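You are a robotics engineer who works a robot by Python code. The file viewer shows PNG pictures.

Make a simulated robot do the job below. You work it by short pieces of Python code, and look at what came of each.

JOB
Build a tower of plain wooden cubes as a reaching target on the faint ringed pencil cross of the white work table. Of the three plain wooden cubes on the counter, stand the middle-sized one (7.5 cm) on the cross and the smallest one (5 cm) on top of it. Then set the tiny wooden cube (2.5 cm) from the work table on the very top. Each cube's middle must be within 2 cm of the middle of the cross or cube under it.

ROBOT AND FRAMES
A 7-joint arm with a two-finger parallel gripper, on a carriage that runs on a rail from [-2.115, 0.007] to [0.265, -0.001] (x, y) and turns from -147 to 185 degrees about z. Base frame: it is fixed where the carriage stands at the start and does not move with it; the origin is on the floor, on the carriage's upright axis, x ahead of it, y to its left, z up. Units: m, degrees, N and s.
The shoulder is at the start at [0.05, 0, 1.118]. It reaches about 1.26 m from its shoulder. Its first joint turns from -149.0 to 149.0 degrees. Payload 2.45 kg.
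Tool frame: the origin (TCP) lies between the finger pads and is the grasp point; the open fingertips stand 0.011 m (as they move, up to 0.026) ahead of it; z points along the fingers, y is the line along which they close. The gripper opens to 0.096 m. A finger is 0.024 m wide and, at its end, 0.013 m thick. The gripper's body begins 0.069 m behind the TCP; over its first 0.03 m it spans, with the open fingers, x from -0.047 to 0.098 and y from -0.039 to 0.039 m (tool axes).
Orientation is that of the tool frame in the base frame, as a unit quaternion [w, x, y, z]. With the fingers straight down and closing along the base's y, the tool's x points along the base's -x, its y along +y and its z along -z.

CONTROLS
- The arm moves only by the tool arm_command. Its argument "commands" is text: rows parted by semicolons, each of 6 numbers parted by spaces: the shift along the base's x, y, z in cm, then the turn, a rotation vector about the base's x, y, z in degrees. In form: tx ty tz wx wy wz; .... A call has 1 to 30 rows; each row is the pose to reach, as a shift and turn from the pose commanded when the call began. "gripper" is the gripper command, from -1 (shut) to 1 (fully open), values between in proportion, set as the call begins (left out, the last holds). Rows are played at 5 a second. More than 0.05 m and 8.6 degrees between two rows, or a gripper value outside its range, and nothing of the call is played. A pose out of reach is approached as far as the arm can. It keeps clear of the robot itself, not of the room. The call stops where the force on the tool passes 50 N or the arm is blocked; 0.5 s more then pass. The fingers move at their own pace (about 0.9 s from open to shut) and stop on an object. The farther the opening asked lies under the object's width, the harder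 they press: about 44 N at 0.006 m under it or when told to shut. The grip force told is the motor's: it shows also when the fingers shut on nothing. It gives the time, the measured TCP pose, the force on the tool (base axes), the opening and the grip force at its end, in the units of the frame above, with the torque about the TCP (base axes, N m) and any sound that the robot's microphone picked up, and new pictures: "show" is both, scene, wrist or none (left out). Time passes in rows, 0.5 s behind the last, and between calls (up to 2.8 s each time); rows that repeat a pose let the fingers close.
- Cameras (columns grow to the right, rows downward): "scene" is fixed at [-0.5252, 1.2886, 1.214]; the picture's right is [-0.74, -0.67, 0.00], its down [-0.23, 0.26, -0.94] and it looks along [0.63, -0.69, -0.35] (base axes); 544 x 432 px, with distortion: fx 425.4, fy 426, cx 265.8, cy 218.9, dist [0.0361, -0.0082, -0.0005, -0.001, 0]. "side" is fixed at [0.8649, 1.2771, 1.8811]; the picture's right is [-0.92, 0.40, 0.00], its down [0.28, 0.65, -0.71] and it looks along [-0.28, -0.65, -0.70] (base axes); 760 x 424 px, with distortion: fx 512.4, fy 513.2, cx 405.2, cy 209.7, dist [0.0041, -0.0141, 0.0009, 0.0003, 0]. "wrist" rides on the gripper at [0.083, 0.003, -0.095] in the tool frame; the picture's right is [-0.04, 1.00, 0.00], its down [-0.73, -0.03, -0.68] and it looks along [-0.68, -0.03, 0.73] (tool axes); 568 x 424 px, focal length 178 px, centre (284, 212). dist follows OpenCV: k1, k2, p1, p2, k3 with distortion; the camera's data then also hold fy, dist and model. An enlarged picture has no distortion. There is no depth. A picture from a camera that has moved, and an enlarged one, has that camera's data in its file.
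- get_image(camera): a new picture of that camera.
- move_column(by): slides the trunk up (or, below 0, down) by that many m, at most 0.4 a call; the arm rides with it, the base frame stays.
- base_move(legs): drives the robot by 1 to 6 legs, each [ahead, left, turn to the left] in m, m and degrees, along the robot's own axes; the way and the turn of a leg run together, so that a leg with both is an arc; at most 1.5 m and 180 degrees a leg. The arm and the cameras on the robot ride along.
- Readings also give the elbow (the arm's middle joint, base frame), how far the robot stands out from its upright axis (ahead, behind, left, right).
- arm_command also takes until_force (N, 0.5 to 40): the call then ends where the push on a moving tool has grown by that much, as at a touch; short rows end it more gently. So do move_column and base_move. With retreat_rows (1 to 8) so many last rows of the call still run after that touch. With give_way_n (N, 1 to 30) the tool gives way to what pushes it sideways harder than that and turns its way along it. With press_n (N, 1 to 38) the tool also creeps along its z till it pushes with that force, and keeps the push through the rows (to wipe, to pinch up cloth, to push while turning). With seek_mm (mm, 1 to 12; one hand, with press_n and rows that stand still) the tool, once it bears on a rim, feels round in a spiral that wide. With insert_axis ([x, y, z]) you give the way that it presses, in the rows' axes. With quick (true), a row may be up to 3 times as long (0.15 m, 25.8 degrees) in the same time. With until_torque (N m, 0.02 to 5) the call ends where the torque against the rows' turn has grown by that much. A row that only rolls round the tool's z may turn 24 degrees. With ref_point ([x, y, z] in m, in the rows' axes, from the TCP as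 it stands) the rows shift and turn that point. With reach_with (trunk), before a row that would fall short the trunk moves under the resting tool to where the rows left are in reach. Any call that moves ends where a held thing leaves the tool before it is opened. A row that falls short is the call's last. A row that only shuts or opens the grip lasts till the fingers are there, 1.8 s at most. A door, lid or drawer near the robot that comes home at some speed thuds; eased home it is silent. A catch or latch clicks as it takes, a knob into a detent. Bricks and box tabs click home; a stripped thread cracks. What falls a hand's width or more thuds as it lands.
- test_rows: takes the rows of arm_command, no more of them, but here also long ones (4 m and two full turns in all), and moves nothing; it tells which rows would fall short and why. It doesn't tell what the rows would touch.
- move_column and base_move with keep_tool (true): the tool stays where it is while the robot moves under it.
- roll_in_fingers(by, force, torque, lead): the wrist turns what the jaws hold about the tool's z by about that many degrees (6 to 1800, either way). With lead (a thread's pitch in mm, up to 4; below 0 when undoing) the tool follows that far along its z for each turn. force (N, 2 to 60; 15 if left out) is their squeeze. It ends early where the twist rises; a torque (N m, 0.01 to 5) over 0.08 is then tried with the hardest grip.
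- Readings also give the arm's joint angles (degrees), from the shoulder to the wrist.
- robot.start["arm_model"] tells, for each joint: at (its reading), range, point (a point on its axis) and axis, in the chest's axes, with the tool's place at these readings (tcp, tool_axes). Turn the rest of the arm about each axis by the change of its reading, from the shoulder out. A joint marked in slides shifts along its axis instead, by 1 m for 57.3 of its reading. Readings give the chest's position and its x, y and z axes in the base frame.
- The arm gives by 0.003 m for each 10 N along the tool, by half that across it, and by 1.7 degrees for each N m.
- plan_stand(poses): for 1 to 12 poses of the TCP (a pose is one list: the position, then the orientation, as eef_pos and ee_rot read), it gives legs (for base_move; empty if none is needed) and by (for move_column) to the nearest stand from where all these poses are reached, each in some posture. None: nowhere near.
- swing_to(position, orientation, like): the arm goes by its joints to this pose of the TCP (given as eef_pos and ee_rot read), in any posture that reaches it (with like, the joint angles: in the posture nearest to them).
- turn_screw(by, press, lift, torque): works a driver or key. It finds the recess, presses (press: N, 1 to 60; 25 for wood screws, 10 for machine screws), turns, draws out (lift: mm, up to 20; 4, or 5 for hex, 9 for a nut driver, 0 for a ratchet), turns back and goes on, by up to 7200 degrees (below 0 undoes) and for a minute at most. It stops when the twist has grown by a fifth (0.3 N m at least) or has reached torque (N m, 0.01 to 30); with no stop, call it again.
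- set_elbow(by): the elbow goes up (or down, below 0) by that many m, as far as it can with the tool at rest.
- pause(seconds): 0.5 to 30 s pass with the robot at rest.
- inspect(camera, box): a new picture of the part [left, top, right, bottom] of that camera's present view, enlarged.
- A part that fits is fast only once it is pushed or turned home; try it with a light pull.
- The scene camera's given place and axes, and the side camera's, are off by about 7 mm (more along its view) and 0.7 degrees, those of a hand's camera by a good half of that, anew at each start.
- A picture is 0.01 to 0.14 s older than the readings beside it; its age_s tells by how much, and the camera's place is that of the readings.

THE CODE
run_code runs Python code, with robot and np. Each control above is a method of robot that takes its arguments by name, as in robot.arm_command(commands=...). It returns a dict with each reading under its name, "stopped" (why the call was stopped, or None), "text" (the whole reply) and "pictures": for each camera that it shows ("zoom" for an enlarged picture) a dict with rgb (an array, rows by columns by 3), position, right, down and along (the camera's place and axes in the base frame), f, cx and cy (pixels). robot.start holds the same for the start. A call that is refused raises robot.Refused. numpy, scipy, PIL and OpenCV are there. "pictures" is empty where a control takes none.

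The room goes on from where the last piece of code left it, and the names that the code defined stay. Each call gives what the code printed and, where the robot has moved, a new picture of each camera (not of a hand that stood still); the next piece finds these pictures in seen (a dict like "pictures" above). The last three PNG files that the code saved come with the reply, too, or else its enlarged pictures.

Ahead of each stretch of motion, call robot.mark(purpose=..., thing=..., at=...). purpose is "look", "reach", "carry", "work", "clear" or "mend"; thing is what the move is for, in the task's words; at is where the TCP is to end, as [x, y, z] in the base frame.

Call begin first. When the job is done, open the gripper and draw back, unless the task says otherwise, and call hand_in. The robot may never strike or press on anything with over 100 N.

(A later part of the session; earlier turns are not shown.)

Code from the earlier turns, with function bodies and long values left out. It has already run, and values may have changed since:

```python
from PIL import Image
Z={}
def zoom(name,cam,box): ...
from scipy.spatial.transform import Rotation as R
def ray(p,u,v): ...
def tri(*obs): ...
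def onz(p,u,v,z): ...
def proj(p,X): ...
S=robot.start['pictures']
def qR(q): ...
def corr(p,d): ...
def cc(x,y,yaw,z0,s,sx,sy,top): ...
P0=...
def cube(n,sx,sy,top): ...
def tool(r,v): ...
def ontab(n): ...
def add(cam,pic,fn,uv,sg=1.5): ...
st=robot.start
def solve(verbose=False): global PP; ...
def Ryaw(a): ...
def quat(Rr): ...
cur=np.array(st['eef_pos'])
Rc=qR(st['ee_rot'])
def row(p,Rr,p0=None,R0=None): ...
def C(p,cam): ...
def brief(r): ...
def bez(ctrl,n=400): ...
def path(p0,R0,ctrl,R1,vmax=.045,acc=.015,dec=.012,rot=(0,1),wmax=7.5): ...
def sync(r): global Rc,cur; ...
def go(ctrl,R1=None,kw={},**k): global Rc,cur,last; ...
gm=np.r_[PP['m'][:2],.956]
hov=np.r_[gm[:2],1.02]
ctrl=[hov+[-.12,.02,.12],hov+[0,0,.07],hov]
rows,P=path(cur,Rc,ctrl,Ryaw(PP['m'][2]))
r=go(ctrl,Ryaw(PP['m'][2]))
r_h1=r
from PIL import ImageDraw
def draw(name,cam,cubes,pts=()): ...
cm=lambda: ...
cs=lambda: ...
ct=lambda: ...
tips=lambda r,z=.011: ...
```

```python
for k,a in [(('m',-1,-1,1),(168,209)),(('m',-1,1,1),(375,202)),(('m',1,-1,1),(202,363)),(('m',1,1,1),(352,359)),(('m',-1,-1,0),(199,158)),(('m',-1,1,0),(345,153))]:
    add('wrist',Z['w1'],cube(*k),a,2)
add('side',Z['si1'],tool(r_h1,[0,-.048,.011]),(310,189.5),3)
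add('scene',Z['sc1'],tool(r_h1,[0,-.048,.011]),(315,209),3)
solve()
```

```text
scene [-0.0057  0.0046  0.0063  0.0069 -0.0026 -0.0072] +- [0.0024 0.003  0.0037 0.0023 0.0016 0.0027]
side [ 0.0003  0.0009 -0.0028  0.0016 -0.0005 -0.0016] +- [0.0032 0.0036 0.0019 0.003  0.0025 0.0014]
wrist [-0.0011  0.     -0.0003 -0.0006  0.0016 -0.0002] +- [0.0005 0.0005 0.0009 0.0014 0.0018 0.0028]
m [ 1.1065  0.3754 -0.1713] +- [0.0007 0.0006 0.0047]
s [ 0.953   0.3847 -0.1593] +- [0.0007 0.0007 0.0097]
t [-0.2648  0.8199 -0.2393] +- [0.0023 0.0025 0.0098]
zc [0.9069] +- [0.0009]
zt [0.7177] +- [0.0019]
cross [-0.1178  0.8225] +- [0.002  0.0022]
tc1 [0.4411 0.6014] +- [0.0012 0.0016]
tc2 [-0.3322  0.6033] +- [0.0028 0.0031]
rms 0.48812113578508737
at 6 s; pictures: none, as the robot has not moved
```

```python
gm=np.r_[PP['m'][0]+.0012,PP['m'][1],.955]
robot.mark(purpose='reach',thing='middle-sized wooden cube (7.5 cm)',at=gm.tolist())
r=go([gm],kw=dict(vmax=.02,acc=.012,dec=.008))
if not r['stopped'] and np.linalg.norm(r['force'])<4:
    r=robot.arm_command(commands='0 0 0 0 0 0',gripper=-1);brief(r);r_gm=r
    zoom('sc2','scene',[75,85,175,165]);draw('sc2','scene',[cm(),cs()],tips(r))
    zoom('si2','side',[70,200,260,315]);draw('si2','side',[cm(),cs()],tips(r))
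```

```text
5 rows; aim [1.1077 0.3754 0.955 ]
{'stopped': None, 'time': 6.9, 'eef_pos': [1.109, 0.3762, 0.9542], 'ee_rot': [-0.003, 0.083, 0.997, 0.0], 'force': [-0.5, -0.3, 0.0], 'moment': [-0.01, -0.04, 0.01], 'finger_gap': 0.0959, 'grip_force': 0.1, 'joint angles': [-22.7, 93.2, 14.8, 14.8, 0.1, -93.6, 32.2], 'robot x, y, heading': [0.1571, -0.0017, -0.0], 'chest position': [0.1605, 0.0001, 1.1184]}
 + joints allow a turn about the tool's z of [140.0, -200.0]
{'stopped': None, 'time': 8.0, 'eef_pos': [1.1086, 0.3761, 0.9544], 'ee_rot': [-0.003, 0.084, 0.996, -0.001], 'force': [-0.5, 0.3, 1.0], 'moment': [0.04, 0.07, 0.03], 'finger_gap': 0.0749, 'grip_force': 42.8, 'joint angles': [-22.7, 93.2, 14.8, 14.8, 0.1, -93.4, 32.2], 'robot x, y, heading': [0.1571, -0.0017, -0.0], 'chest position': [0.1604, 0.0001, 1.1184]}
 + mean force [0.08, -0.03, 0.15]
 + joints allow a turn about the tool's z of [140.0, -200.0]
sc2 (435, 544, 3) {'position': array([-0.5252,  1.2886,  1.214 ]), 'right': array([-0.7412, -0.6713,  0.    ]), 'down': array([-0.2349,  0.2593, -0.9368]), 'along': array([ 0.6288, -0.6944, -0.3499]), 'f': 2328.2, 'cx': 1036.3, 'cy': 727.2, 'age_s': 0.106}
si2 (422, 760, 3) {'position': array([0.8649, 1.2771, 1.8811]), 'right': array([-0.9173,  0.3983,  0.    ]), 'down': array([ 0.2806,  0.6463, -0.7097]), 'along': array([-0.2826, -0.6509, -0.7045]), 'f': 1880.0, 'cx': 1262.1, 'cy': 36.1, 'age_s': 0.104}
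at 8 s; pictures: scene, wrist, side, sc2.png, si2.png
```

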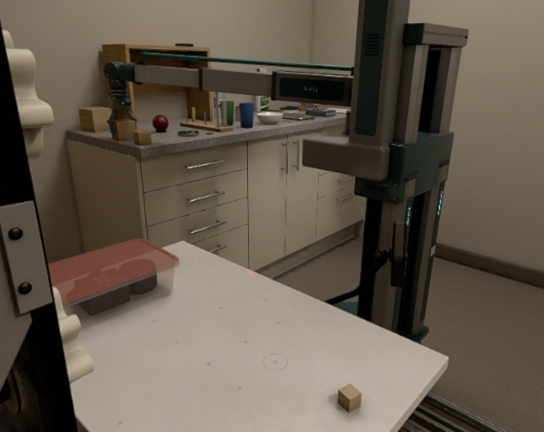

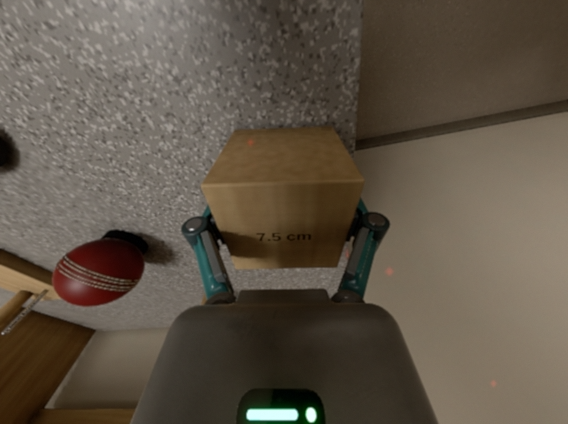

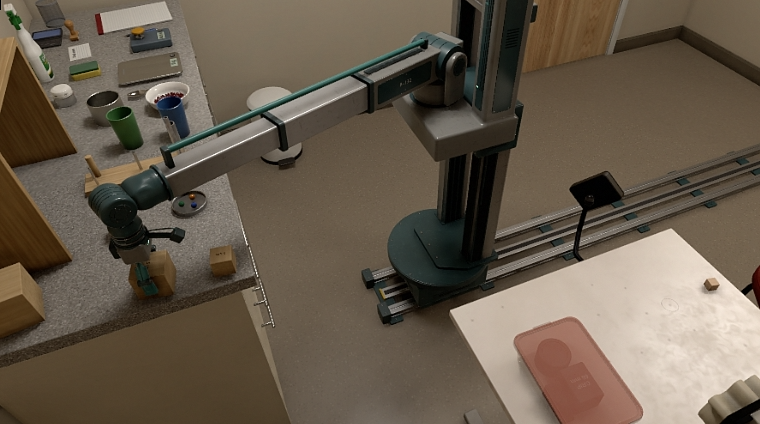

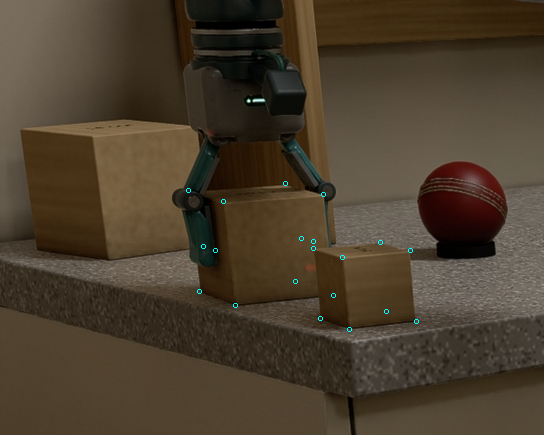

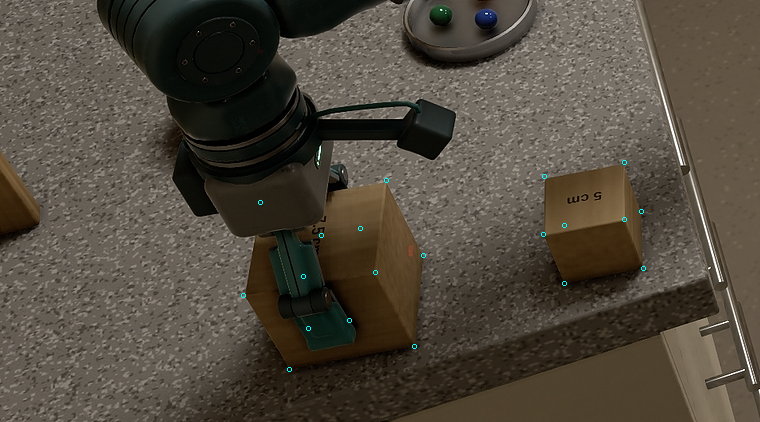

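```python
pm=np.r_[PP['cross'],PP['zt'][0]+.0475]
robot.mark(purpose='carry',thing='middle-sized wooden cube (7.5 cm)',at=pm.tolist())
r=go([gm+[0,0,.07],[1.09,.385,1.05],[1.04,.42,1.06]],kw=dict(vmax=.035,acc=.012,dec=.015))
if not r['stopped'] and r['finger_gap']>.07:
    r=robot.base_move(legs=[[0,0,40]]);brief(r);sync(r)
    hov=pm+[0,0,.06]
    ctrl=[[.15,.83,1.02],hov+[0,0,.14],hov]
    R90=Ryaw(np.pi/2)
    rows,P=path(cur,Rc,ctrl,R90,rot=(0,.9));print(P)
    print(robot.test_rows(commands='; '.join(rows+[row(pm,R90),row([*PP['t'][:2],.745],Ryaw(PP['t'][2]+np.pi/2))]))['text'])
```

```text
7 rows; aim [1.04 0.42 1.06]
{'stopped': None, 'time': 9.9, 'eef_pos': [1.0392, 0.4185, 1.0597], 'ee_rot': [-0.003, 0.084, 0.996, -0.001], 'force': [0.4, -0.4, -3.1], 'moment': [0.02, -0.02, -0.04], 'finger_gap': 0.0749, 'grip_force': 42.5, 'joint angles': [-26.8, 99.7, 13.8, 13.8, 0.1, -99.9, 36.4], 'robot x, y, heading': [0.1571, -0.0017, -0.0], 'chest position': [0.1606, 0.0002, 1.1184]}
 + joints allow a turn about the tool's z of [130.0, -200.0]
{'stopped': None, 'time': 12.4, 'eef_pos': [0.5609, 0.888, 1.0601], 'ee_rot': [-0.002, -0.265, 0.964, 0.0], 'force': [-0.3, 0.0, -2.5], 'moment': [0.03, 0.0, 0.0], 'finger_gap': 0.0749, 'grip_force': 42.8, 'joint angles': [-26.8, 99.7, 13.9, 13.9, 0.1, -99.9, 36.4], 'robot x, y, heading': [0.1577, 0.0006, 40.3], 'chest position': [0.1604, -0.0008, 1.1167]}
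[[ 0.5511  0.8866  1.0591]
 [ 0.5274  0.8833  1.0568]
 [ 0.4897  0.8783  1.0528]
 [ 0.4478  0.8728  1.0482]
 [ 0.4059  0.8676  1.0433]
 [ 0.3641  0.8625  1.038 ]
 [ 0.3222  0.8578  1.0323]
 [ 0.2805  0.8532  1.026 ]
 [ 0.2388  0.8488  1.0191]
 [ 0.1972  0.8447  1.0115]
 [ 0.1557  0.8409  1.0029]
 [ 0.1145  0.8373  0.9932]
 [ 0.0737  0.834   0.982 ]
 [ 0.0334  0.8309  0.9688]
 [-0.0059  0.8283  0.9529]
 [-0.0435  0.826   0.9333]
 [-0.0777  0.8241  0.9083]
 [-0.1036  0.823   0.877 ]
 [-0.1148  0.8226  0.8498]
 [-0.1175  0.8225  0.8319]
 [-0.1178  0.8225  0.8252]]
every row is in reach
at 12 s; pictures: scene, wrist, side
```

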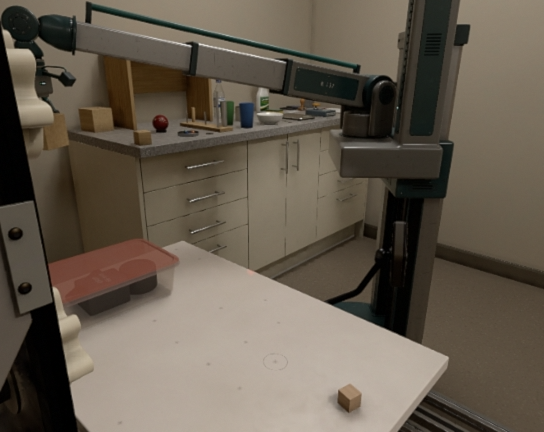

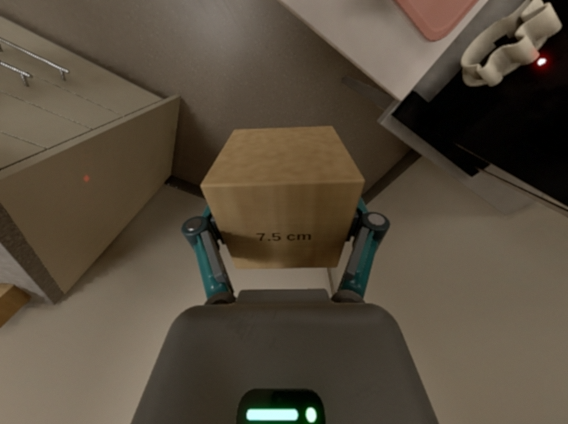

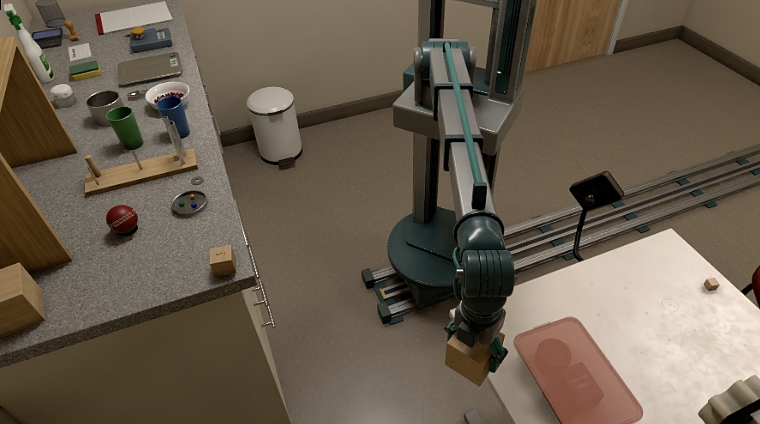

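```python
r=go(ctrl,R90,kw=dict(rot=(0,.9)));r_h2=r
def held(r,rg,n,s):
    Rg=qR(rg['ee_rot']);Rn=qR(r['ee_rot'])
    return [np.array(r['eef_pos'])+Rn.apply(Rg.inv().apply(cc(*n,s,sx,sy,t)-np.array(rg['eef_pos']))) for sx in(-1,1) for sy in(-1,1) for t in(0,1)]
H=held(r,r_gm,cm()[:4],.075)+[np.r_[PP['cross'],PP['zt']]]
zoom('w2','wrist',[170,0,568,297]);draw('w2','wrist',[ct()],H)
zoom('sc2','scene',[205,255,355,375]);draw('sc2','scene',[ct()],H)
zoom('si2','side',[600,235,760,325]);draw('si2','side',[ct()],H)
```

```text
21 rows; aim [-0.1178  0.8225  0.8252]
{'stopped': 'stopped in row 17: the held thing left the tool; the commanded pose is now the measured one', 'time': 16.1, 'eef_pos': [-0.045, 0.8265, 0.9307], 'ee_rot': [0.003, -0.687, 0.726, 0.0], 'force': [-0.1, 0.0, 0.2], 'moment': [0.01, 0.01, 0.02], 'finger_gap': 0.0, 'grip_force': 8.6, 'joint angles': [-66.9, 92.1, 10.6, 10.6, -0.2, -92.0, 20.3], 'robot x, y, heading': [0.1578, 0.0006, 40.4], 'chest position': [0.1606, -0.0008, 1.1167]}
 + joints allow a turn about the tool's z of [150.0, -190.0]
 + heard thud
 + stopped in row 17 the held thing left the tool; the commanded pose is now the measured one
w2 (424, 568, 3) {'position': array([-0.0538,  0.7423,  1.0259]), 'right': array([-0.9951,  0.0981, -0.0006]), 'down': array([0.0714, 0.7277, 0.6821]), 'along': array([ 0.0673,  0.6789, -0.7312]), 'f': 254.2, 'cx': 162.7, 'cy': 302.6, 'age_s': 0.132}
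sc2 (435, 544, 3) {'position': array([-0.5252,  1.2886,  1.214 ]), 'right': array([-0.7412, -0.6713,  0.    ]), 'down': array([-0.2349,  0.2593, -0.9368]), 'along': array([ 0.6288, -0.6944, -0.3499]), 'f': 1544.8, 'cx': 220.4, 'cy': -129.9, 'age_s': 0.127}
si2 (422, 760, 3) {'position': array([0.8649, 1.2771, 1.8811]), 'right': array([-0.9173,  0.3983,  0.    ]), 'down': array([ 0.2806,  0.6463, -0.7097]), 'along': array([-0.2826, -0.6509, -0.7045]), 'f': 2401.6, 'cx': -908.3, 'cy': -117.5, 'age_s': 0.125}
at 16 s; pictures: scene, wrist, side, w2.png, sc2.png, si2.png
```

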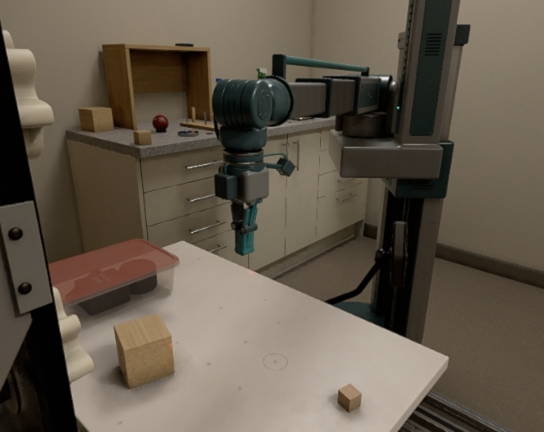

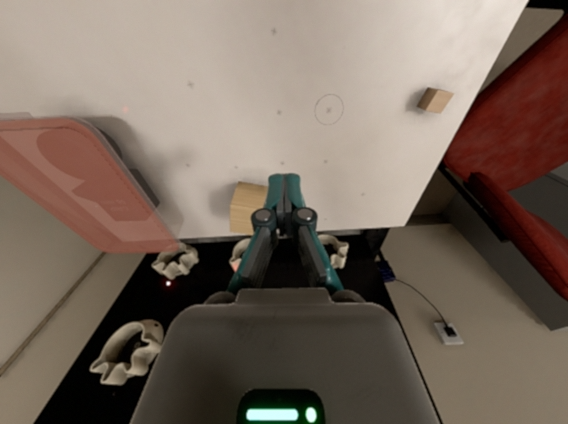

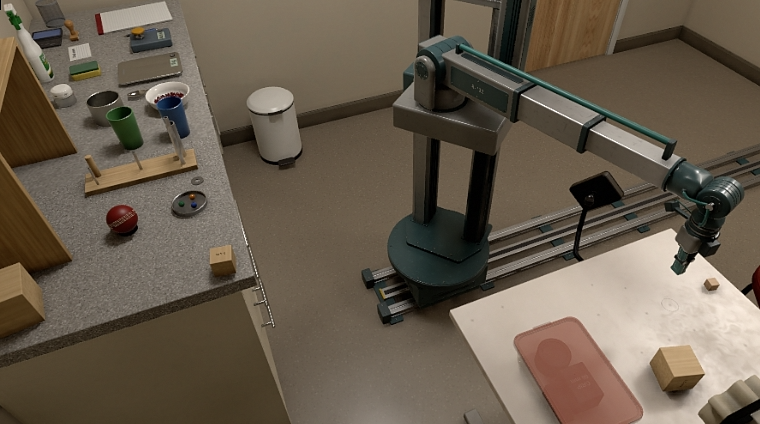

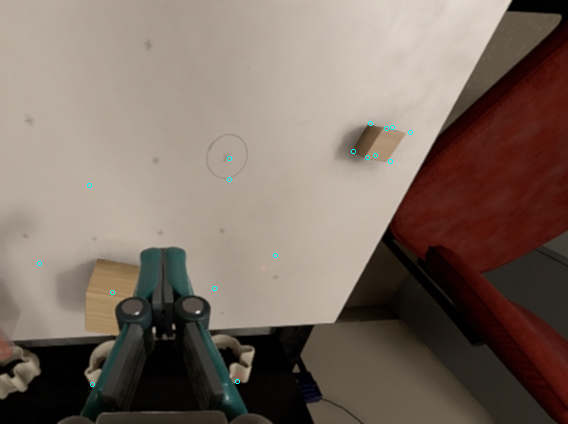

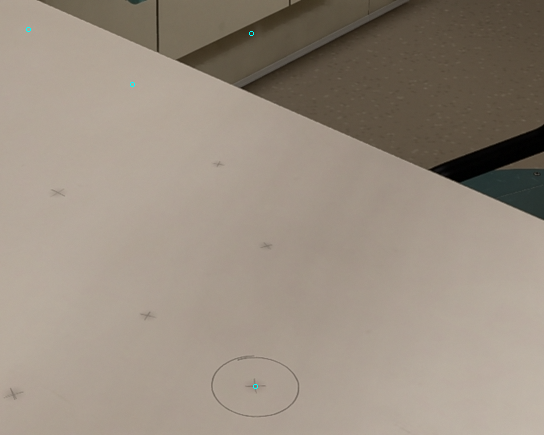

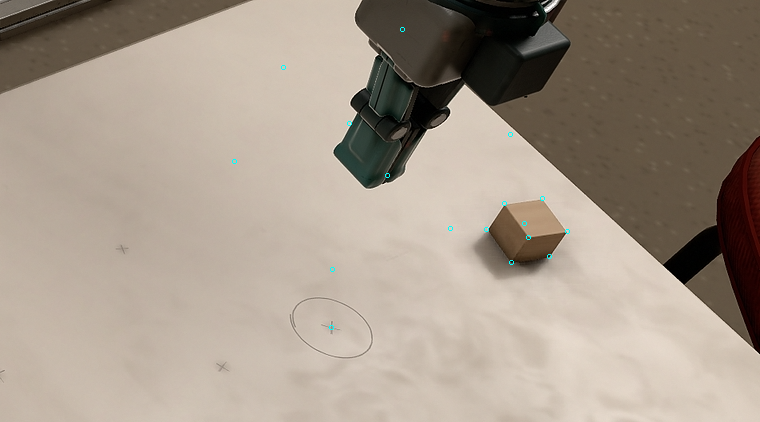

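```python
print(r['text'])
zoom('sc3','scene',[90,305,200,393])
zoom('si3','side',[620,335,735,400])
a=S['side']['rgb'][290:424,480:680];b=seen['side']['rgb'][290:424,480:680]
a2=S['scene']['rgb'][210:344,20:220];b2=seen['scene']['rgb'][210:344,20:220]
im=np.vstack([np.hstack([a,b,np.clip(np.abs(a.astype(int)-b)*4,0,255).astype('uint8')]),np.hstack([a2,b2,np.clip(np.abs(a2.astype(int)-b2)*4,0,255).astype('uint8')])])
Image.fromarray(im).resize((1200,536)).save('diff.png')
q=robot.get_image(camera='wrist');print(q['text'])
```

```text
time: 16.1
eef_pos: [-0.045, 0.8265, 0.9307]
ee_rot: [0.003, -0.687, 0.726, 0.0]
force: [-0.1, 0.0, 0.2]
moment: [0.01, 0.01, 0.02]
finger_gap: 0.0
grip_force: 8.6
joint angles: [-66.9, 92.1, 10.6, 10.6, -0.2, -92.0, 20.3]
elbow: [-0.016, 0.7321, 1.1431]
joints allow a turn about the tool's z of: [150.0, -190.0]
trunk travel left (down, up): [-0.623, 0.087]
robot x, y, heading: [0.1578, 0.0006, 40.4]
stands out: [0.425, 1.971, 1.705, 0.297]
chest position: [0.1606, -0.0008, 1.1167]
chest axes: [[0.7632, 0.6462, 0.0], [-0.6462, 0.7632, 0.0001], [0.0001, -0.0001, 1.0]]
heard: thud
stopped in row 17: the held thing left the tool; the commanded pose is now the measured one
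sc3 (435, 544, 3) {'position': array([-0.5252,  1.2886,  1.214 ]), 'right': array([-0.7412, -0.6713,  0.    ]), 'down': array([-0.2349,  0.2593, -0.9368]), 'along': array([ 0.6288, -0.6944, -0.3499]), 'f': 2117.1, 'cx': 868.1, 'cy': -424.7, 'age_s': 0.127}
si3 (422, 760, 3) {'position': array([0.8649, 1.2771, 1.8811]), 'right': array([-0.9173,  0.3983,  0.    ]), 'down': array([ 0.2806,  0.6463, -0.7097]), 'along': array([-0.2826, -0.6509, -0.7045]), 'f': 3319.2, 'cx': -1384.1, 'cy': -809.3, 'age_s': 0.125}
taken
at 16 s; pictures: sc3.png, si3.png, diff.png
```

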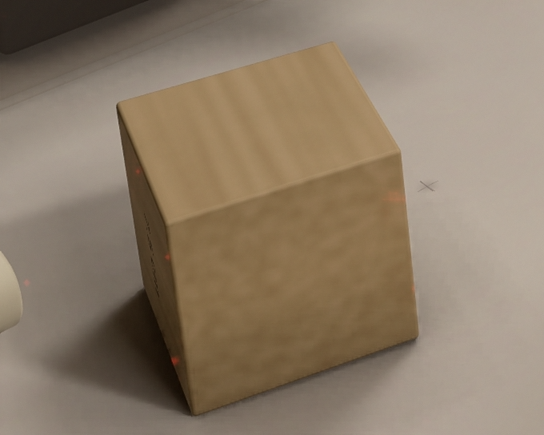

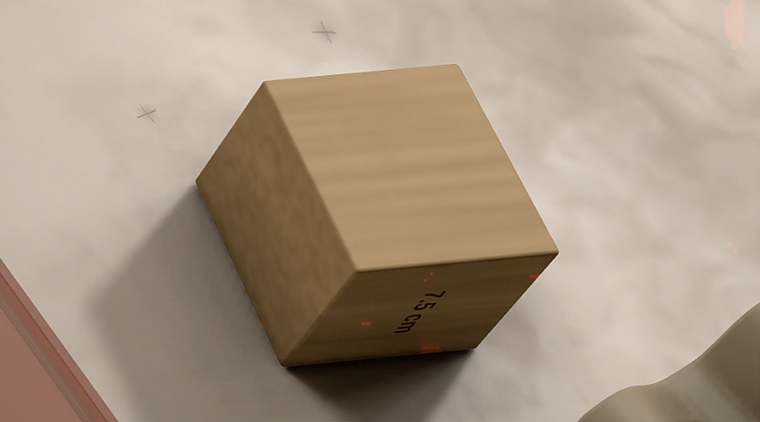

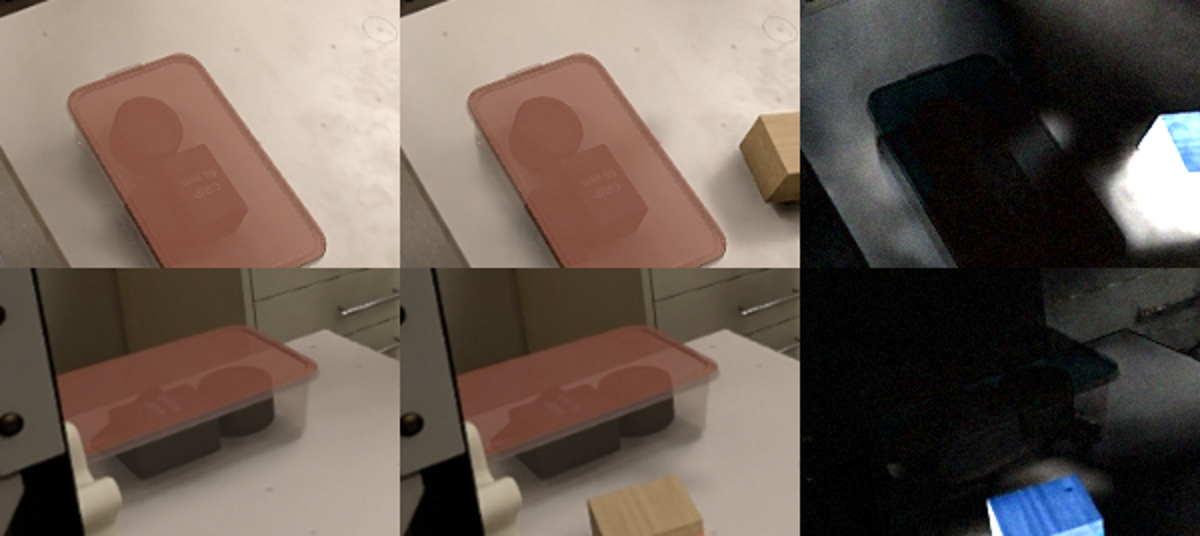

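```python
P0['m2']=np.array([.04,.97,-.35])
def cube2(n,s,dz,sx,sy,top): return lambda P:cc(*P[n],P['zt'][0]+dz,s-.0006,sx,sy,top)
for k,a in [((1,1,1),(117,103)),((1,-1,1),(334,41)),((-1,-1,1),(401,151)),((-1,1,1),(169,224)),((-1,1,0),(193,416)),((-1,-1,0),(418,337))]:
    add('scene',Z['sc3'],cube2('m2',.075,0,*k),a,1.5)
for k,a in [((1,1,1),(357,271)),((1,-1,1),(265,81)),((-1,-1,1),(458,64)),((-1,1,1),(559,252)),((-1,1,0),(473,349)),((1,1,0),(283,367)),((1,-1,0),(195,182))]:
    add('side',Z['si3'],cube2('m2',.075,0,*k),a,2)
solve()
zoom('w3','wrist',[305,55,465,175]);draw('w3','wrist',[],[])
print(proj(C(Z['w3'],'wrist'),[np.r_[PP['cross'],PP['zt']]]+[cc(*ct(),sx,sy,t) for sx in(-1,1) for sy in(-1,1) for t in(0,1)]))
zoom('w4','wrist',[70,160,400,406])
```

```text
scene [-0.0053  0.0045  0.007   0.0066 -0.0032 -0.0061] +- [0.0023 0.0025 0.0026 0.0016 0.0014 0.0016]
side [-0.0018 -0.     -0.004   0.0009  0.0013 -0.0019] +- [0.0027 0.003  0.0017 0.0024 0.0021 0.0013]
wrist [-0.0011  0.     -0.0003 -0.0007  0.0023  0.001 ] +- [0.0005 0.0005 0.0009 0.0014 0.0018 0.0027]
m [ 1.1065  0.3755 -0.172 ] +- [0.0007 0.0006 0.0046]
s [ 0.953   0.3848 -0.1599] +- [0.0007 0.0007 0.0097]
t [-0.2652  0.8216 -0.2402] +- [0.0017 0.0023 0.0098]
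zc [0.9069] +- [0.0009]
zt [0.7191] +- [0.0015]
cross [-0.1184  0.824 ] +- [0.0016 0.002 ]
tc1 [0.4411 0.6021] +- [0.0011 0.0015]
tc2 [-0.3323  0.6056] +- [0.0022 0.0028]
m2 [ 0.0328  0.984  -0.3089] +- [0.0015 0.0018 0.004 ]
rms 0.5262751195483729
w3 (424, 568, 3) {'position': array([-0.0538,  0.7423,  1.0259]), 'right': array([-0.9951,  0.0981, -0.0006]), 'down': array([0.0714, 0.7277, 0.6821]), 'along': array([ 0.0673,  0.6789, -0.7312]), 'f': 629.4, 'cx': -72.9, 'cy': 554.7, 'age_s': 0.132}
[[ 93.1754 201.7065]
 [496.4703 127.2191]
 [540.0735 139.4779]
 [453.2506 195.0321]
 [490.8945 211.3201]
 [440.895  116.7472]
 [480.6632 128.3255]
 [400.7362 185.8253]
 [434.9631 201.6084]]
w4 (424, 568, 3) {'position': array([-0.0538,  0.7423,  1.0259]), 'right': array([-0.9951,  0.0981, -0.0006]), 'down': array([0.0714, 0.7277, 0.6821]), 'along': array([ 0.0673,  0.6789, -0.7312]), 'f': 306.6, 'cx': 368.3, 'cy': 89.8, 'age_s': 0.132}
at 16 s; pictures: w3.png, w4.png
```

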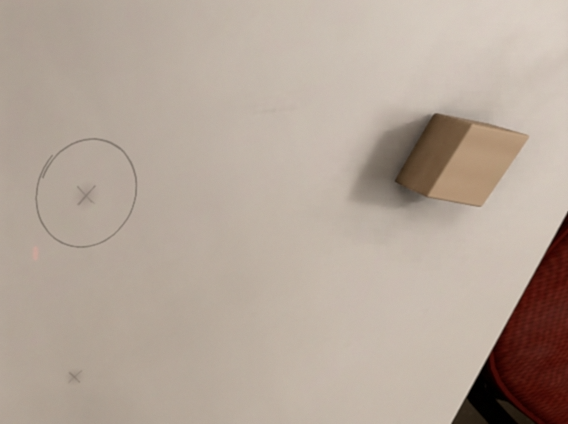

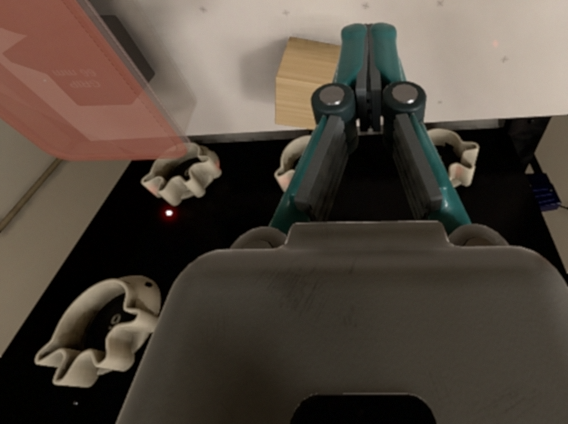

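```python
add('wrist',Z['w3'],ontab('cross'),(86,195),2)
for k,a in [(('t',-1,-1,1),(529,135)),(('t',-1,1,1),(480,207)),(('t',1,-1,0),(434,113)),(('t',1,-1,1),(471,123)),(('t',1,1,0),(395,181)),(('t',1,1,1),(426,196))]:
    add('wrist',Z['w3'],cube(*k),a,3)
solve()
w4=C(Z['w4'],'wrist');sc=C(seen['scene'],'scene');si=C(seen['side'],'side')
for y in (1.07,1.095,1.12):
    def ony(p,u,v):
        o,d=ray(p,u,v);return o+d*(y-o[1])/d[1]
    print(y,'upper',ony(w4,133,300),ony(w4,125,330),ony(sc,53,115),'| low',ony(sc,80,320),ony(sc,93,368),ony(C(Z['si_r'],'side'),638,254),ony(C(Z['si_r'],'side'),585,270),ony(w4,275,175))
zoom('sc4','scene',[140,70,380,262]);zoom('si4','side',[560,165,760,280])
```

```text
scene [-0.006   0.0054  0.0109  0.0079 -0.0035 -0.0063] +- [0.0014 0.0021 0.0017 0.0014 0.0011 0.0013]
side [-0.0006  0.0013 -0.0017  0.0018 -0.0004 -0.0011] +- [0.0023 0.0029 0.0013 0.0023 0.0015 0.001 ]
wrist [-0.0012  0.0001 -0.0007 -0.0015  0.0028  0.0017] +- [0.0005 0.0005 0.0008 0.0013 0.0016 0.0024]
m [ 1.1065  0.3756 -0.1723] +- [0.0007 0.0006 0.0045]
s [ 0.9532  0.3849 -0.1604] +- [0.0007 0.0006 0.0096]
t [-0.2623  0.82   -0.2418] +- [0.0011 0.0009 0.009 ]
zc [0.9075] +- [0.0008]
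zt [0.7185] +- [0.0013]
cross [-0.1157  0.8223] +- [0.0009 0.0008]
tc1 [0.4417 0.6021] +- [0.0011 0.0013]
tc2 [-0.3292  0.6042] +- [0.0016 0.0017]
m2 [ 0.035   0.9822 -0.3084] +- [0.001  0.0008 0.0037]
rms 0.5456960924098798
1.07 upper [0.2085 1.07   0.948 ] [0.2025 1.07   0.9713] [0.0278 1.07   1.1442] | low [0.0509 1.07   0.8483] [0.0312 1.07   0.7736] [-0.1294  1.07    0.7527] [-0.0593  1.07    0.784 ] [0.0966 1.07   0.8182]
1.095 upper [0.2284 1.095  0.9421] [0.222  1.095  0.9671] [-0.0349  1.095   1.1512] | low [-0.0145  1.095   0.8895] [-0.0319  1.095   0.8234] [-0.0102  1.095   0.8878] [0.0515 1.095  0.9154] [0.108  1.095  0.8023]
1.12 upper [0.2483 1.12   0.9361] [0.2414 1.12   0.9629] [-0.0976  1.12    1.1582] | low [-0.0799  1.12    0.9307] [-0.095   1.12    0.8733] [0.109 1.12  1.023] [0.1623 1.12   1.0468] [0.1193 1.12   0.7864]
sc4 (435, 544, 3) {'position': array([-0.5252,  1.2886,  1.214 ]), 'right': array([-0.7412, -0.6713,  0.    ]), 'down': array([-0.2349,  0.2593, -0.9368]), 'along': array([ 0.6288, -0.6944, -0.3499]), 'f': 967.1, 'cx': 284.7, 'cy': 336.9, 'age_s': 0.127}
si4 (422, 760, 3) {'position': array([0.8649, 1.2771, 1.8811]), 'right': array([-0.9173,  0.3983,  0.    ]), 'down': array([ 0.2806,  0.6463, -0.7097]), 'along': array([-0.2826, -0.6509, -0.7045]), 'f': 1877.2, 'cx': -553.9, 'cy': 164.5, 'age_s': 0.125}
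at 16 s; pictures: sc4.png, si4.png
```

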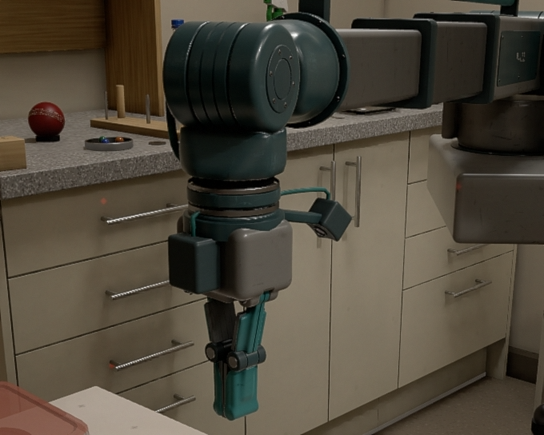

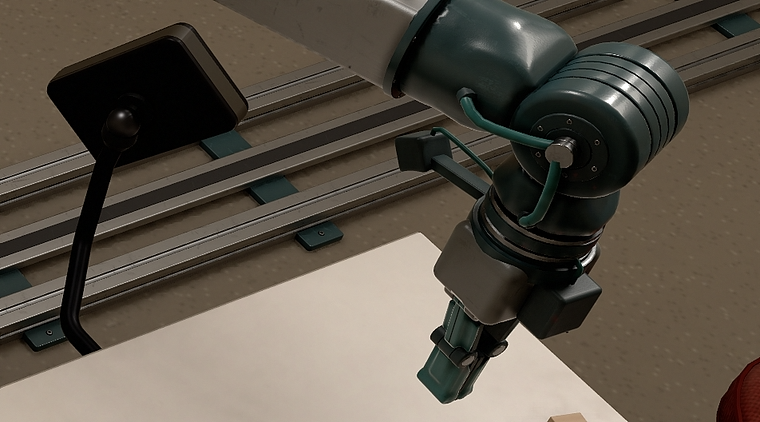

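```python
a,b=C(Z['sc4'],'scene'),C(Z['si4'],'side')
print('back of hand',tri((a,168,236),(b,566,305))[0]-cur,tri((a,196,243),(b,601,291))[0]-cur)
gm2=np.r_[PP['m2'][:2],PP['zt'][0]+.049]
Rm2=Ryaw(PP['m2'][2]+np.pi/2)
hov=gm2+[0,0,.06]
ctrl=[hov+[-.02,-.04,.09],hov+[0,0,.05],hov]
kw=dict(vmax=.035,acc=.012,dec=.01,rot=(0,.9))
rows,P=path(cur,Rc,ctrl,Rm2,**kw);print(P)
t=robot.test_rows(commands='; '.join(rows+[row(gm2,Rm2)]))['text'];print(t)
if t.startswith('every'):
    robot.mark(purpose='mend',thing='middle-sized wooden cube (7.5 cm)',at=gm2.tolist())
    r=go(ctrl,Rm2,kw=kw,gripper=1);r_h3=r
    cm2=lambda:(*PP['m2'],PP['zt'][0],.075)
    zoom('w5','wrist',[150,30,430,240]);draw('w5','wrist',[cm2()],tips(r))
    zoom('sc5','scene',[40,235,240,395]);draw('sc5','scene',[cm2()],tips(r))
```

```text
back of hand [0.0154 0.0457 0.1146] [-0.0123  0.0457  0.1146]
[[-0.0416  0.8331  0.9299]
 [-0.0333  0.8491  0.9276]
 [-0.0202  0.8745  0.9228]
 [-0.0063  0.9014  0.9155]
 [ 0.0071  0.9276  0.905 ]
 [ 0.0195  0.9518  0.8898]
 [ 0.0295  0.9714  0.8679]
 [ 0.0339  0.98    0.8469]
 [ 0.0349  0.9821  0.8328]
 [ 0.035   0.9822  0.8275]]
every row is in reach
10 rows; aim [0.035  0.9822 0.8275]
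{'stopped': None, 'time': 18.7, 'eef_pos': [0.0363, 0.9801, 0.8277], 'ee_rot': [-0.001, -0.589, 0.808, -0.001], 'force': [0.0, -1.0, -0.7], 'moment': [0.0, 0.01, 0.04], 'finger_gap': 0.0962, 'grip_force': 0.0, 'joint angles': [-59.5, 85.6, 14.5, 14.5, 0.1, -85.8, 27.5], 'robot x, y, heading': [0.1577, 0.0006, 40.4], 'chest position': [0.1604, -0.0008, 1.1167]}
 + joints allow a turn about the tool's z of [140.0, -200.0]
w5 (424, 568, 3) {'position': array([0.0064, 0.9042, 0.9242]), 'right': array([-0.9386,  0.345 ,  0.0013]), 'down': array([0.2551, 0.6913, 0.6761]), 'along': array([ 0.2324,  0.6349, -0.7369]), 'f': 359.7, 'cx': 271.9, 'cy': 367.5, 'age_s': 0.111}
sc5 (435, 544, 3) {'position': array([-0.5252,  1.2886,  1.214 ]), 'right': array([-0.7412, -0.6713,  0.    ]), 'down': array([-0.2349,  0.2593, -0.9368]), 'along': array([ 0.6288, -0.6944, -0.3499]), 'f': 1164.7, 'cx': 612.7, 'cy': -43.7, 'age_s': 0.106}
at 19 s; pictures: scene, wrist, side, w5.png, sc5.png
```

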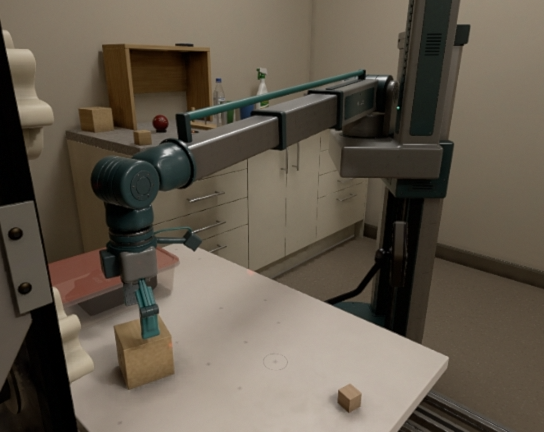

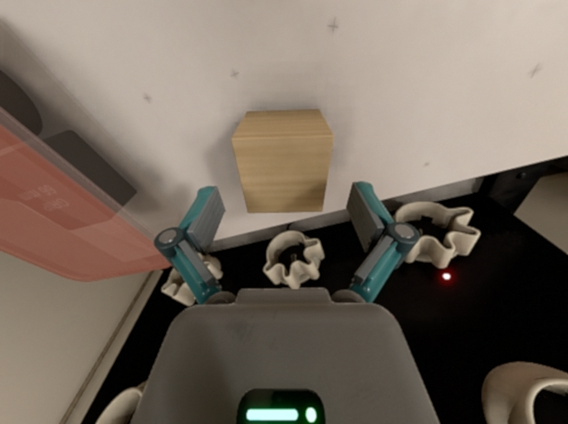

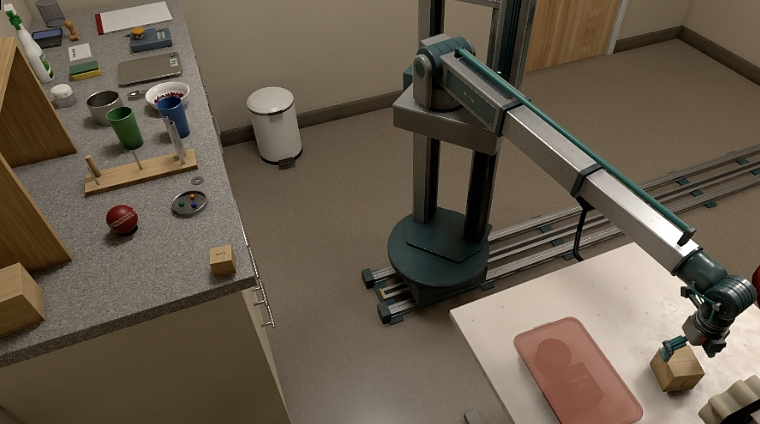

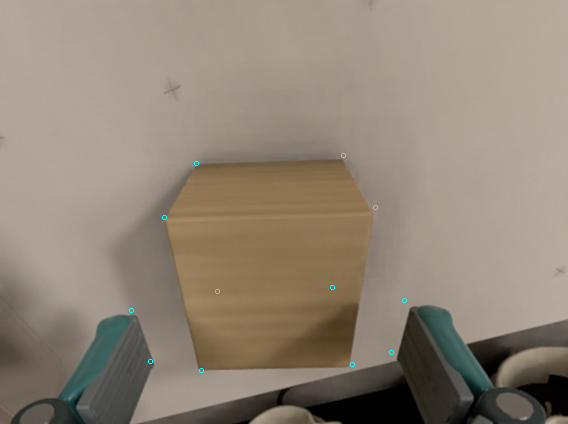

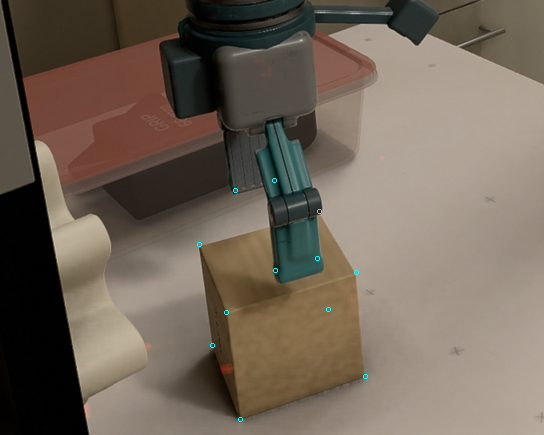

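```python
gm2[2]=.766
r=go([gm2],kw=dict(vmax=.02,acc=.012,dec=.008))
if not r['stopped'] and np.linalg.norm(r['force'])<4:
    r=robot.arm_command(commands='0 0 0 0 0 0',gripper=-1);brief(r);r_gm2=r
    zoom('w6','wrist',[150,100,430,310]);draw('w6','wrist',[cm2()])
    zoom('sc6','scene',[60,270,220,398]);draw('sc6','scene',[cm2()],tips(r))
```

```text
5 rows; aim [0.035  0.9822 0.766 ]
{'stopped': None, 'time': 20.1, 'eef_pos': [0.0357, 0.9798, 0.7661], 'ee_rot': [-0.001, -0.588, 0.809, -0.001], 'force': [-0.8, 0.4, -0.3], 'moment': [0.02, -0.01, -0.03], 'finger_gap': 0.0962, 'grip_force': 0.0, 'joint angles': [-59.5, 82.1, 14.7, 14.7, 0.1, -82.3, 27.6], 'robot x, y, heading': [0.1577, 0.0006, 40.4], 'chest position': [0.1604, -0.0007, 1.1167]}
 + joints allow a turn about the tool's z of [140.0, -200.0]
{'stopped': None, 'time': 21.3, 'eef_pos': [0.036, 0.9798, 0.7663], 'ee_rot': [-0.001, -0.588, 0.809, -0.001], 'force': [-0.5, 0.4, 0.9], 'moment': [-0.01, -0.01, 0.02], 'finger_gap': 0.0749, 'grip_force': 43.0, 'joint angles': [-59.5, 82.1, 14.7, 14.7, 0.1, -82.3, 27.6], 'robot x, y, heading': [0.1577, 0.0006, 40.4], 'chest position': [0.1604, -0.0008, 1.1167]}
 + mean force [0.13, -0.35, 0.17]
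 + joints allow a turn about the tool's z of [140.0, -200.0]
w6 (424, 568, 3) {'position': array([0.0069, 0.9037, 0.8631]), 'right': array([-0.9388,  0.3445, -0.0013]), 'down': array([0.2529, 0.6919, 0.6762]), 'along': array([ 0.2338,  0.6345, -0.7367]), 'f': 359.7, 'cx': 271.9, 'cy': 226.1, 'age_s': 0.103}
sc6 (435, 544, 3) {'position': array([-0.5252,  1.2886,  1.214 ]), 'right': array([-0.7412, -0.6713,  0.    ]), 'down': array([-0.2349,  0.2593, -0.9368]), 'along': array([ 0.6288, -0.6944, -0.3499]), 'f': 1455.8, 'cx': 698.5, 'cy': -173.2, 'age_s': 0.131}
at 21 s; pictures: scene, wrist, side, w6.png, sc6.png
```

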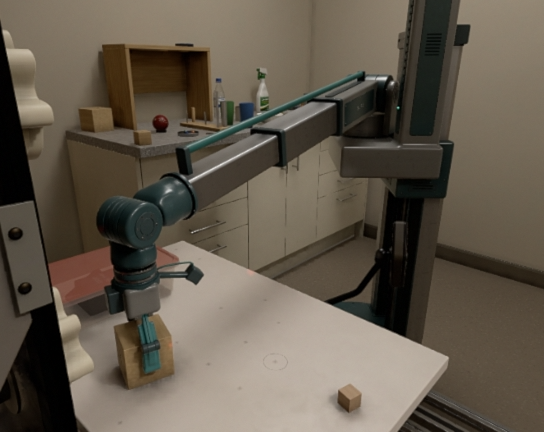

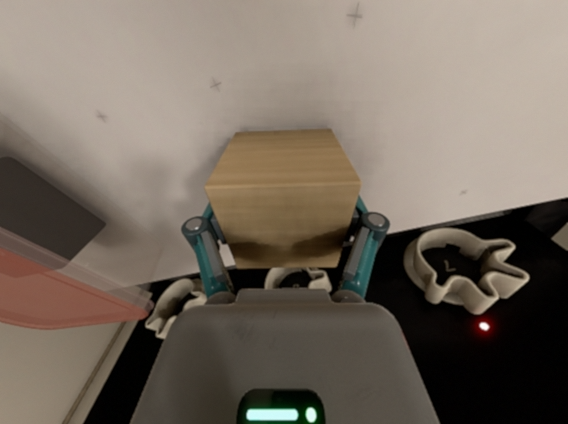

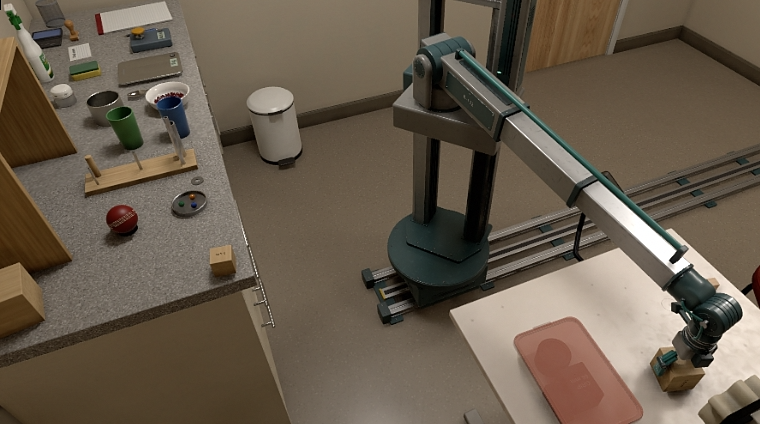

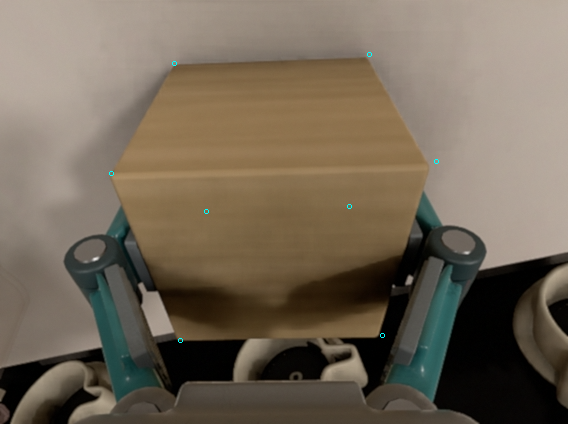

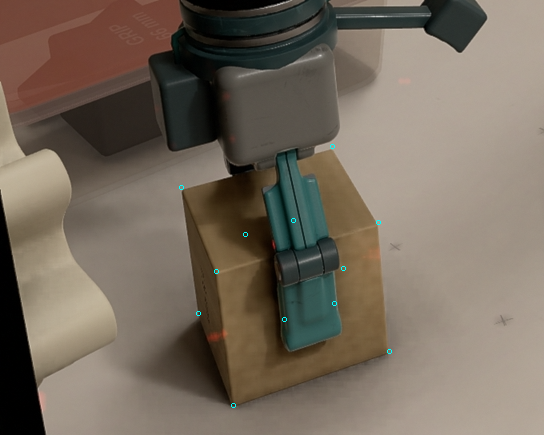

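```python
pm=np.r_[PP['cross'],gm2[2]]
RT=Ryaw(PP['t'][2]+np.pi/2)
robot.mark(purpose='carry',thing='middle-sized wooden cube (7.5 cm)',at=pm.tolist())
r=go([gm2+[0,0,.055],pm+[0,0,.06],pm+[0,0,.008]],RT,kw=dict(vmax=.03,acc=.01,dec=.008,rot=(.1,.9)))
cmT=lambda:(*PP['cross'],PP['t'][2],PP['zt'][0],.075)
c=list(cmT());c[3]+=.008
zoom('sc7','scene',[200,270,360,398]);draw('sc7','scene',[c])
zoom('si7','side',[620,250,750,325]);draw('si7','side',[c])
```

```text
12 rows; aim [-0.1157  0.8223  0.774 ]
{'stopped': None, 'time': 24.2, 'eef_pos': [-0.1153, 0.8202, 0.7738], 'ee_rot': [-0.001, -0.616, 0.788, -0.001], 'force': [0.1, -0.7, -0.9], 'moment': [0.0, -0.01, 0.0], 'finger_gap': 0.075, 'grip_force': 43.0, 'joint angles': [-71.5, 81.5, 11.4, 11.4, 0.1, -81.7, 35.6], 'robot x, y, heading': [0.1577, 0.0006, 40.4], 'chest position': [0.1603, -0.0006, 1.1167]}
 + joints allow a turn about the tool's z of [130.0, -200.0]
sc7 (435, 544, 3) {'position': array([-0.5252,  1.2886,  1.214 ]), 'right': array([-0.7412, -0.6713,  0.    ]), 'down': array([-0.2349,  0.2593, -0.9368]), 'along': array([ 0.6288, -0.6944, -0.3499]), 'f': 1448.4, 'cx': 223.7, 'cy': -172.1, 'age_s': 0.106}
si7 (422, 760, 3) {'position': array([0.8649, 1.2771, 1.8811]), 'right': array([-0.9173,  0.3983,  0.    ]), 'down': array([ 0.2806,  0.6463, -0.7097]), 'along': array([-0.2826, -0.6509, -0.7045]), 'f': 2882.5, 'cx': -1194.0, 'cy': -225.3, 'age_s': 0.104}
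at 24 s; pictures: scene, wrist, side, sc7.png, si7.png
```

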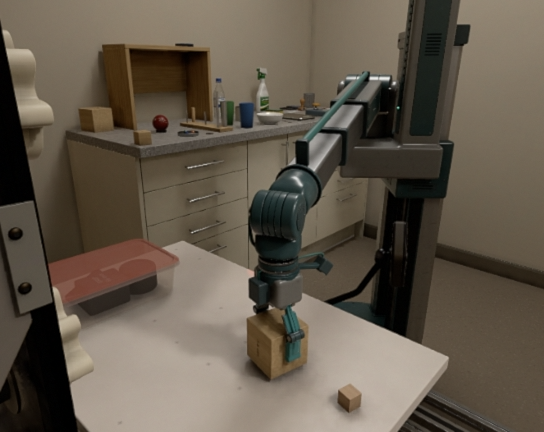

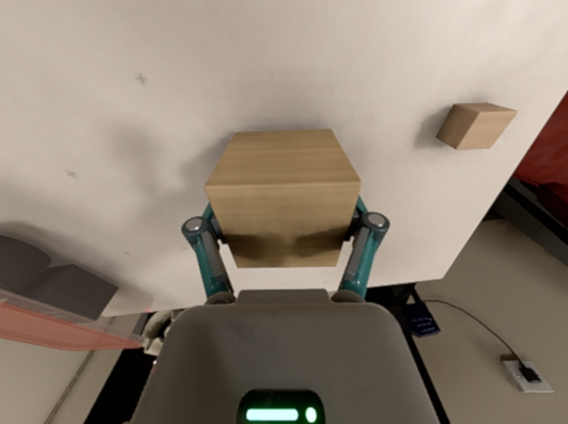

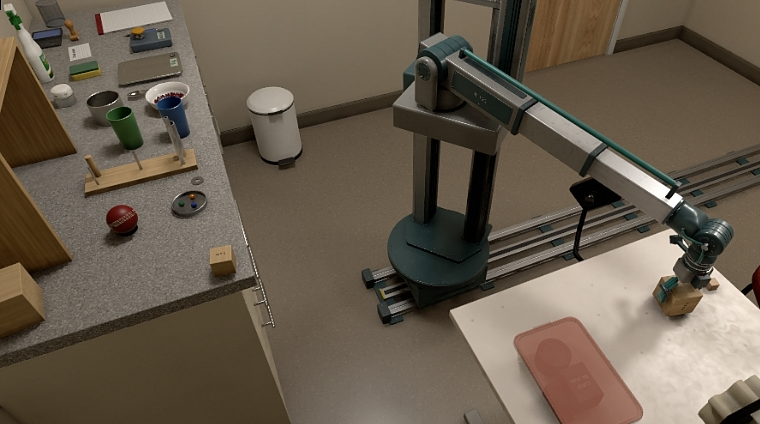

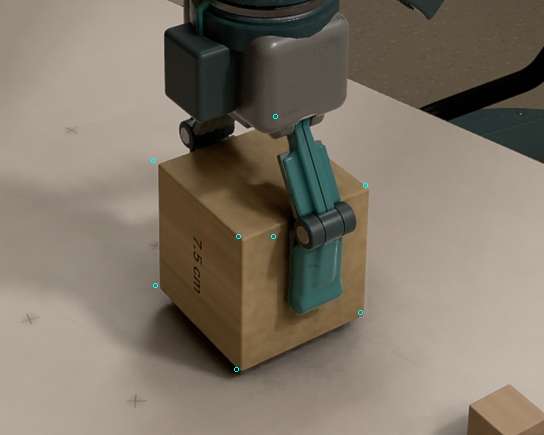

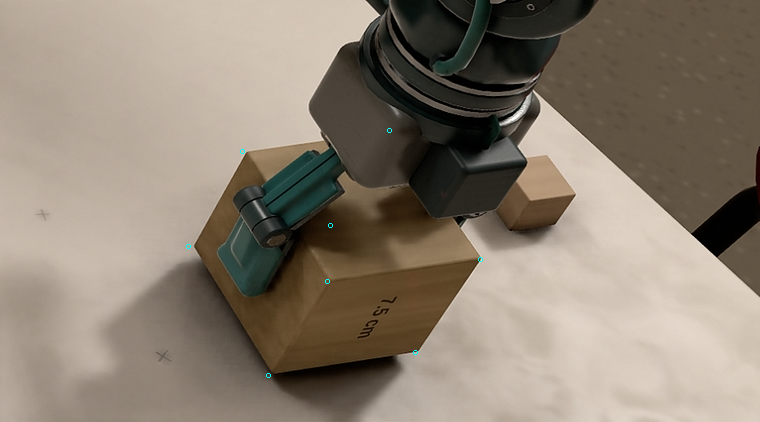

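```python
r=robot.arm_command(commands='0.1 0.05 -0.35 0 0 0; 0.13 0.07 -0.6 0 0 0; 0.13 0.07 -0.8 0 0 0; 0.13 0.07 -0.95 0 0 0; 0.13 0.07 -1.05 0 0 0',until_force=4);brief(r)
```

```text
{'stopped': "stopped in row 5: the force on the tool changed by as much as was asked; the commanded pose now lies on the row's line, as far along as the tool got", 'time': 25.9, 'eef_pos': [-0.1143, 0.8214, 0.7672], 'ee_rot': [-0.001, -0.616, 0.788, -0.001], 'force': [0.0, -0.2, -2.9], 'moment': [0.02, -0.01, -0.01], 'finger_gap': 0.075, 'grip_force': 43.1, 'joint angles': [-71.3, 81.1, 11.5, 11.5, 0.1, -81.2, 35.4], 'robot x, y, heading': [0.1577, 0.0006, 40.4], 'chest position': [0.1604, -0.0007, 1.1166]}
 + joints allow a turn about the tool's z of [130.0, -200.0]
 + stopped in row 5 the force on the tool changed by as much as was asked; the commanded pose now lies on the row's line, as far along as the tool got
at 26 s; pictures: scene, wrist, side
```

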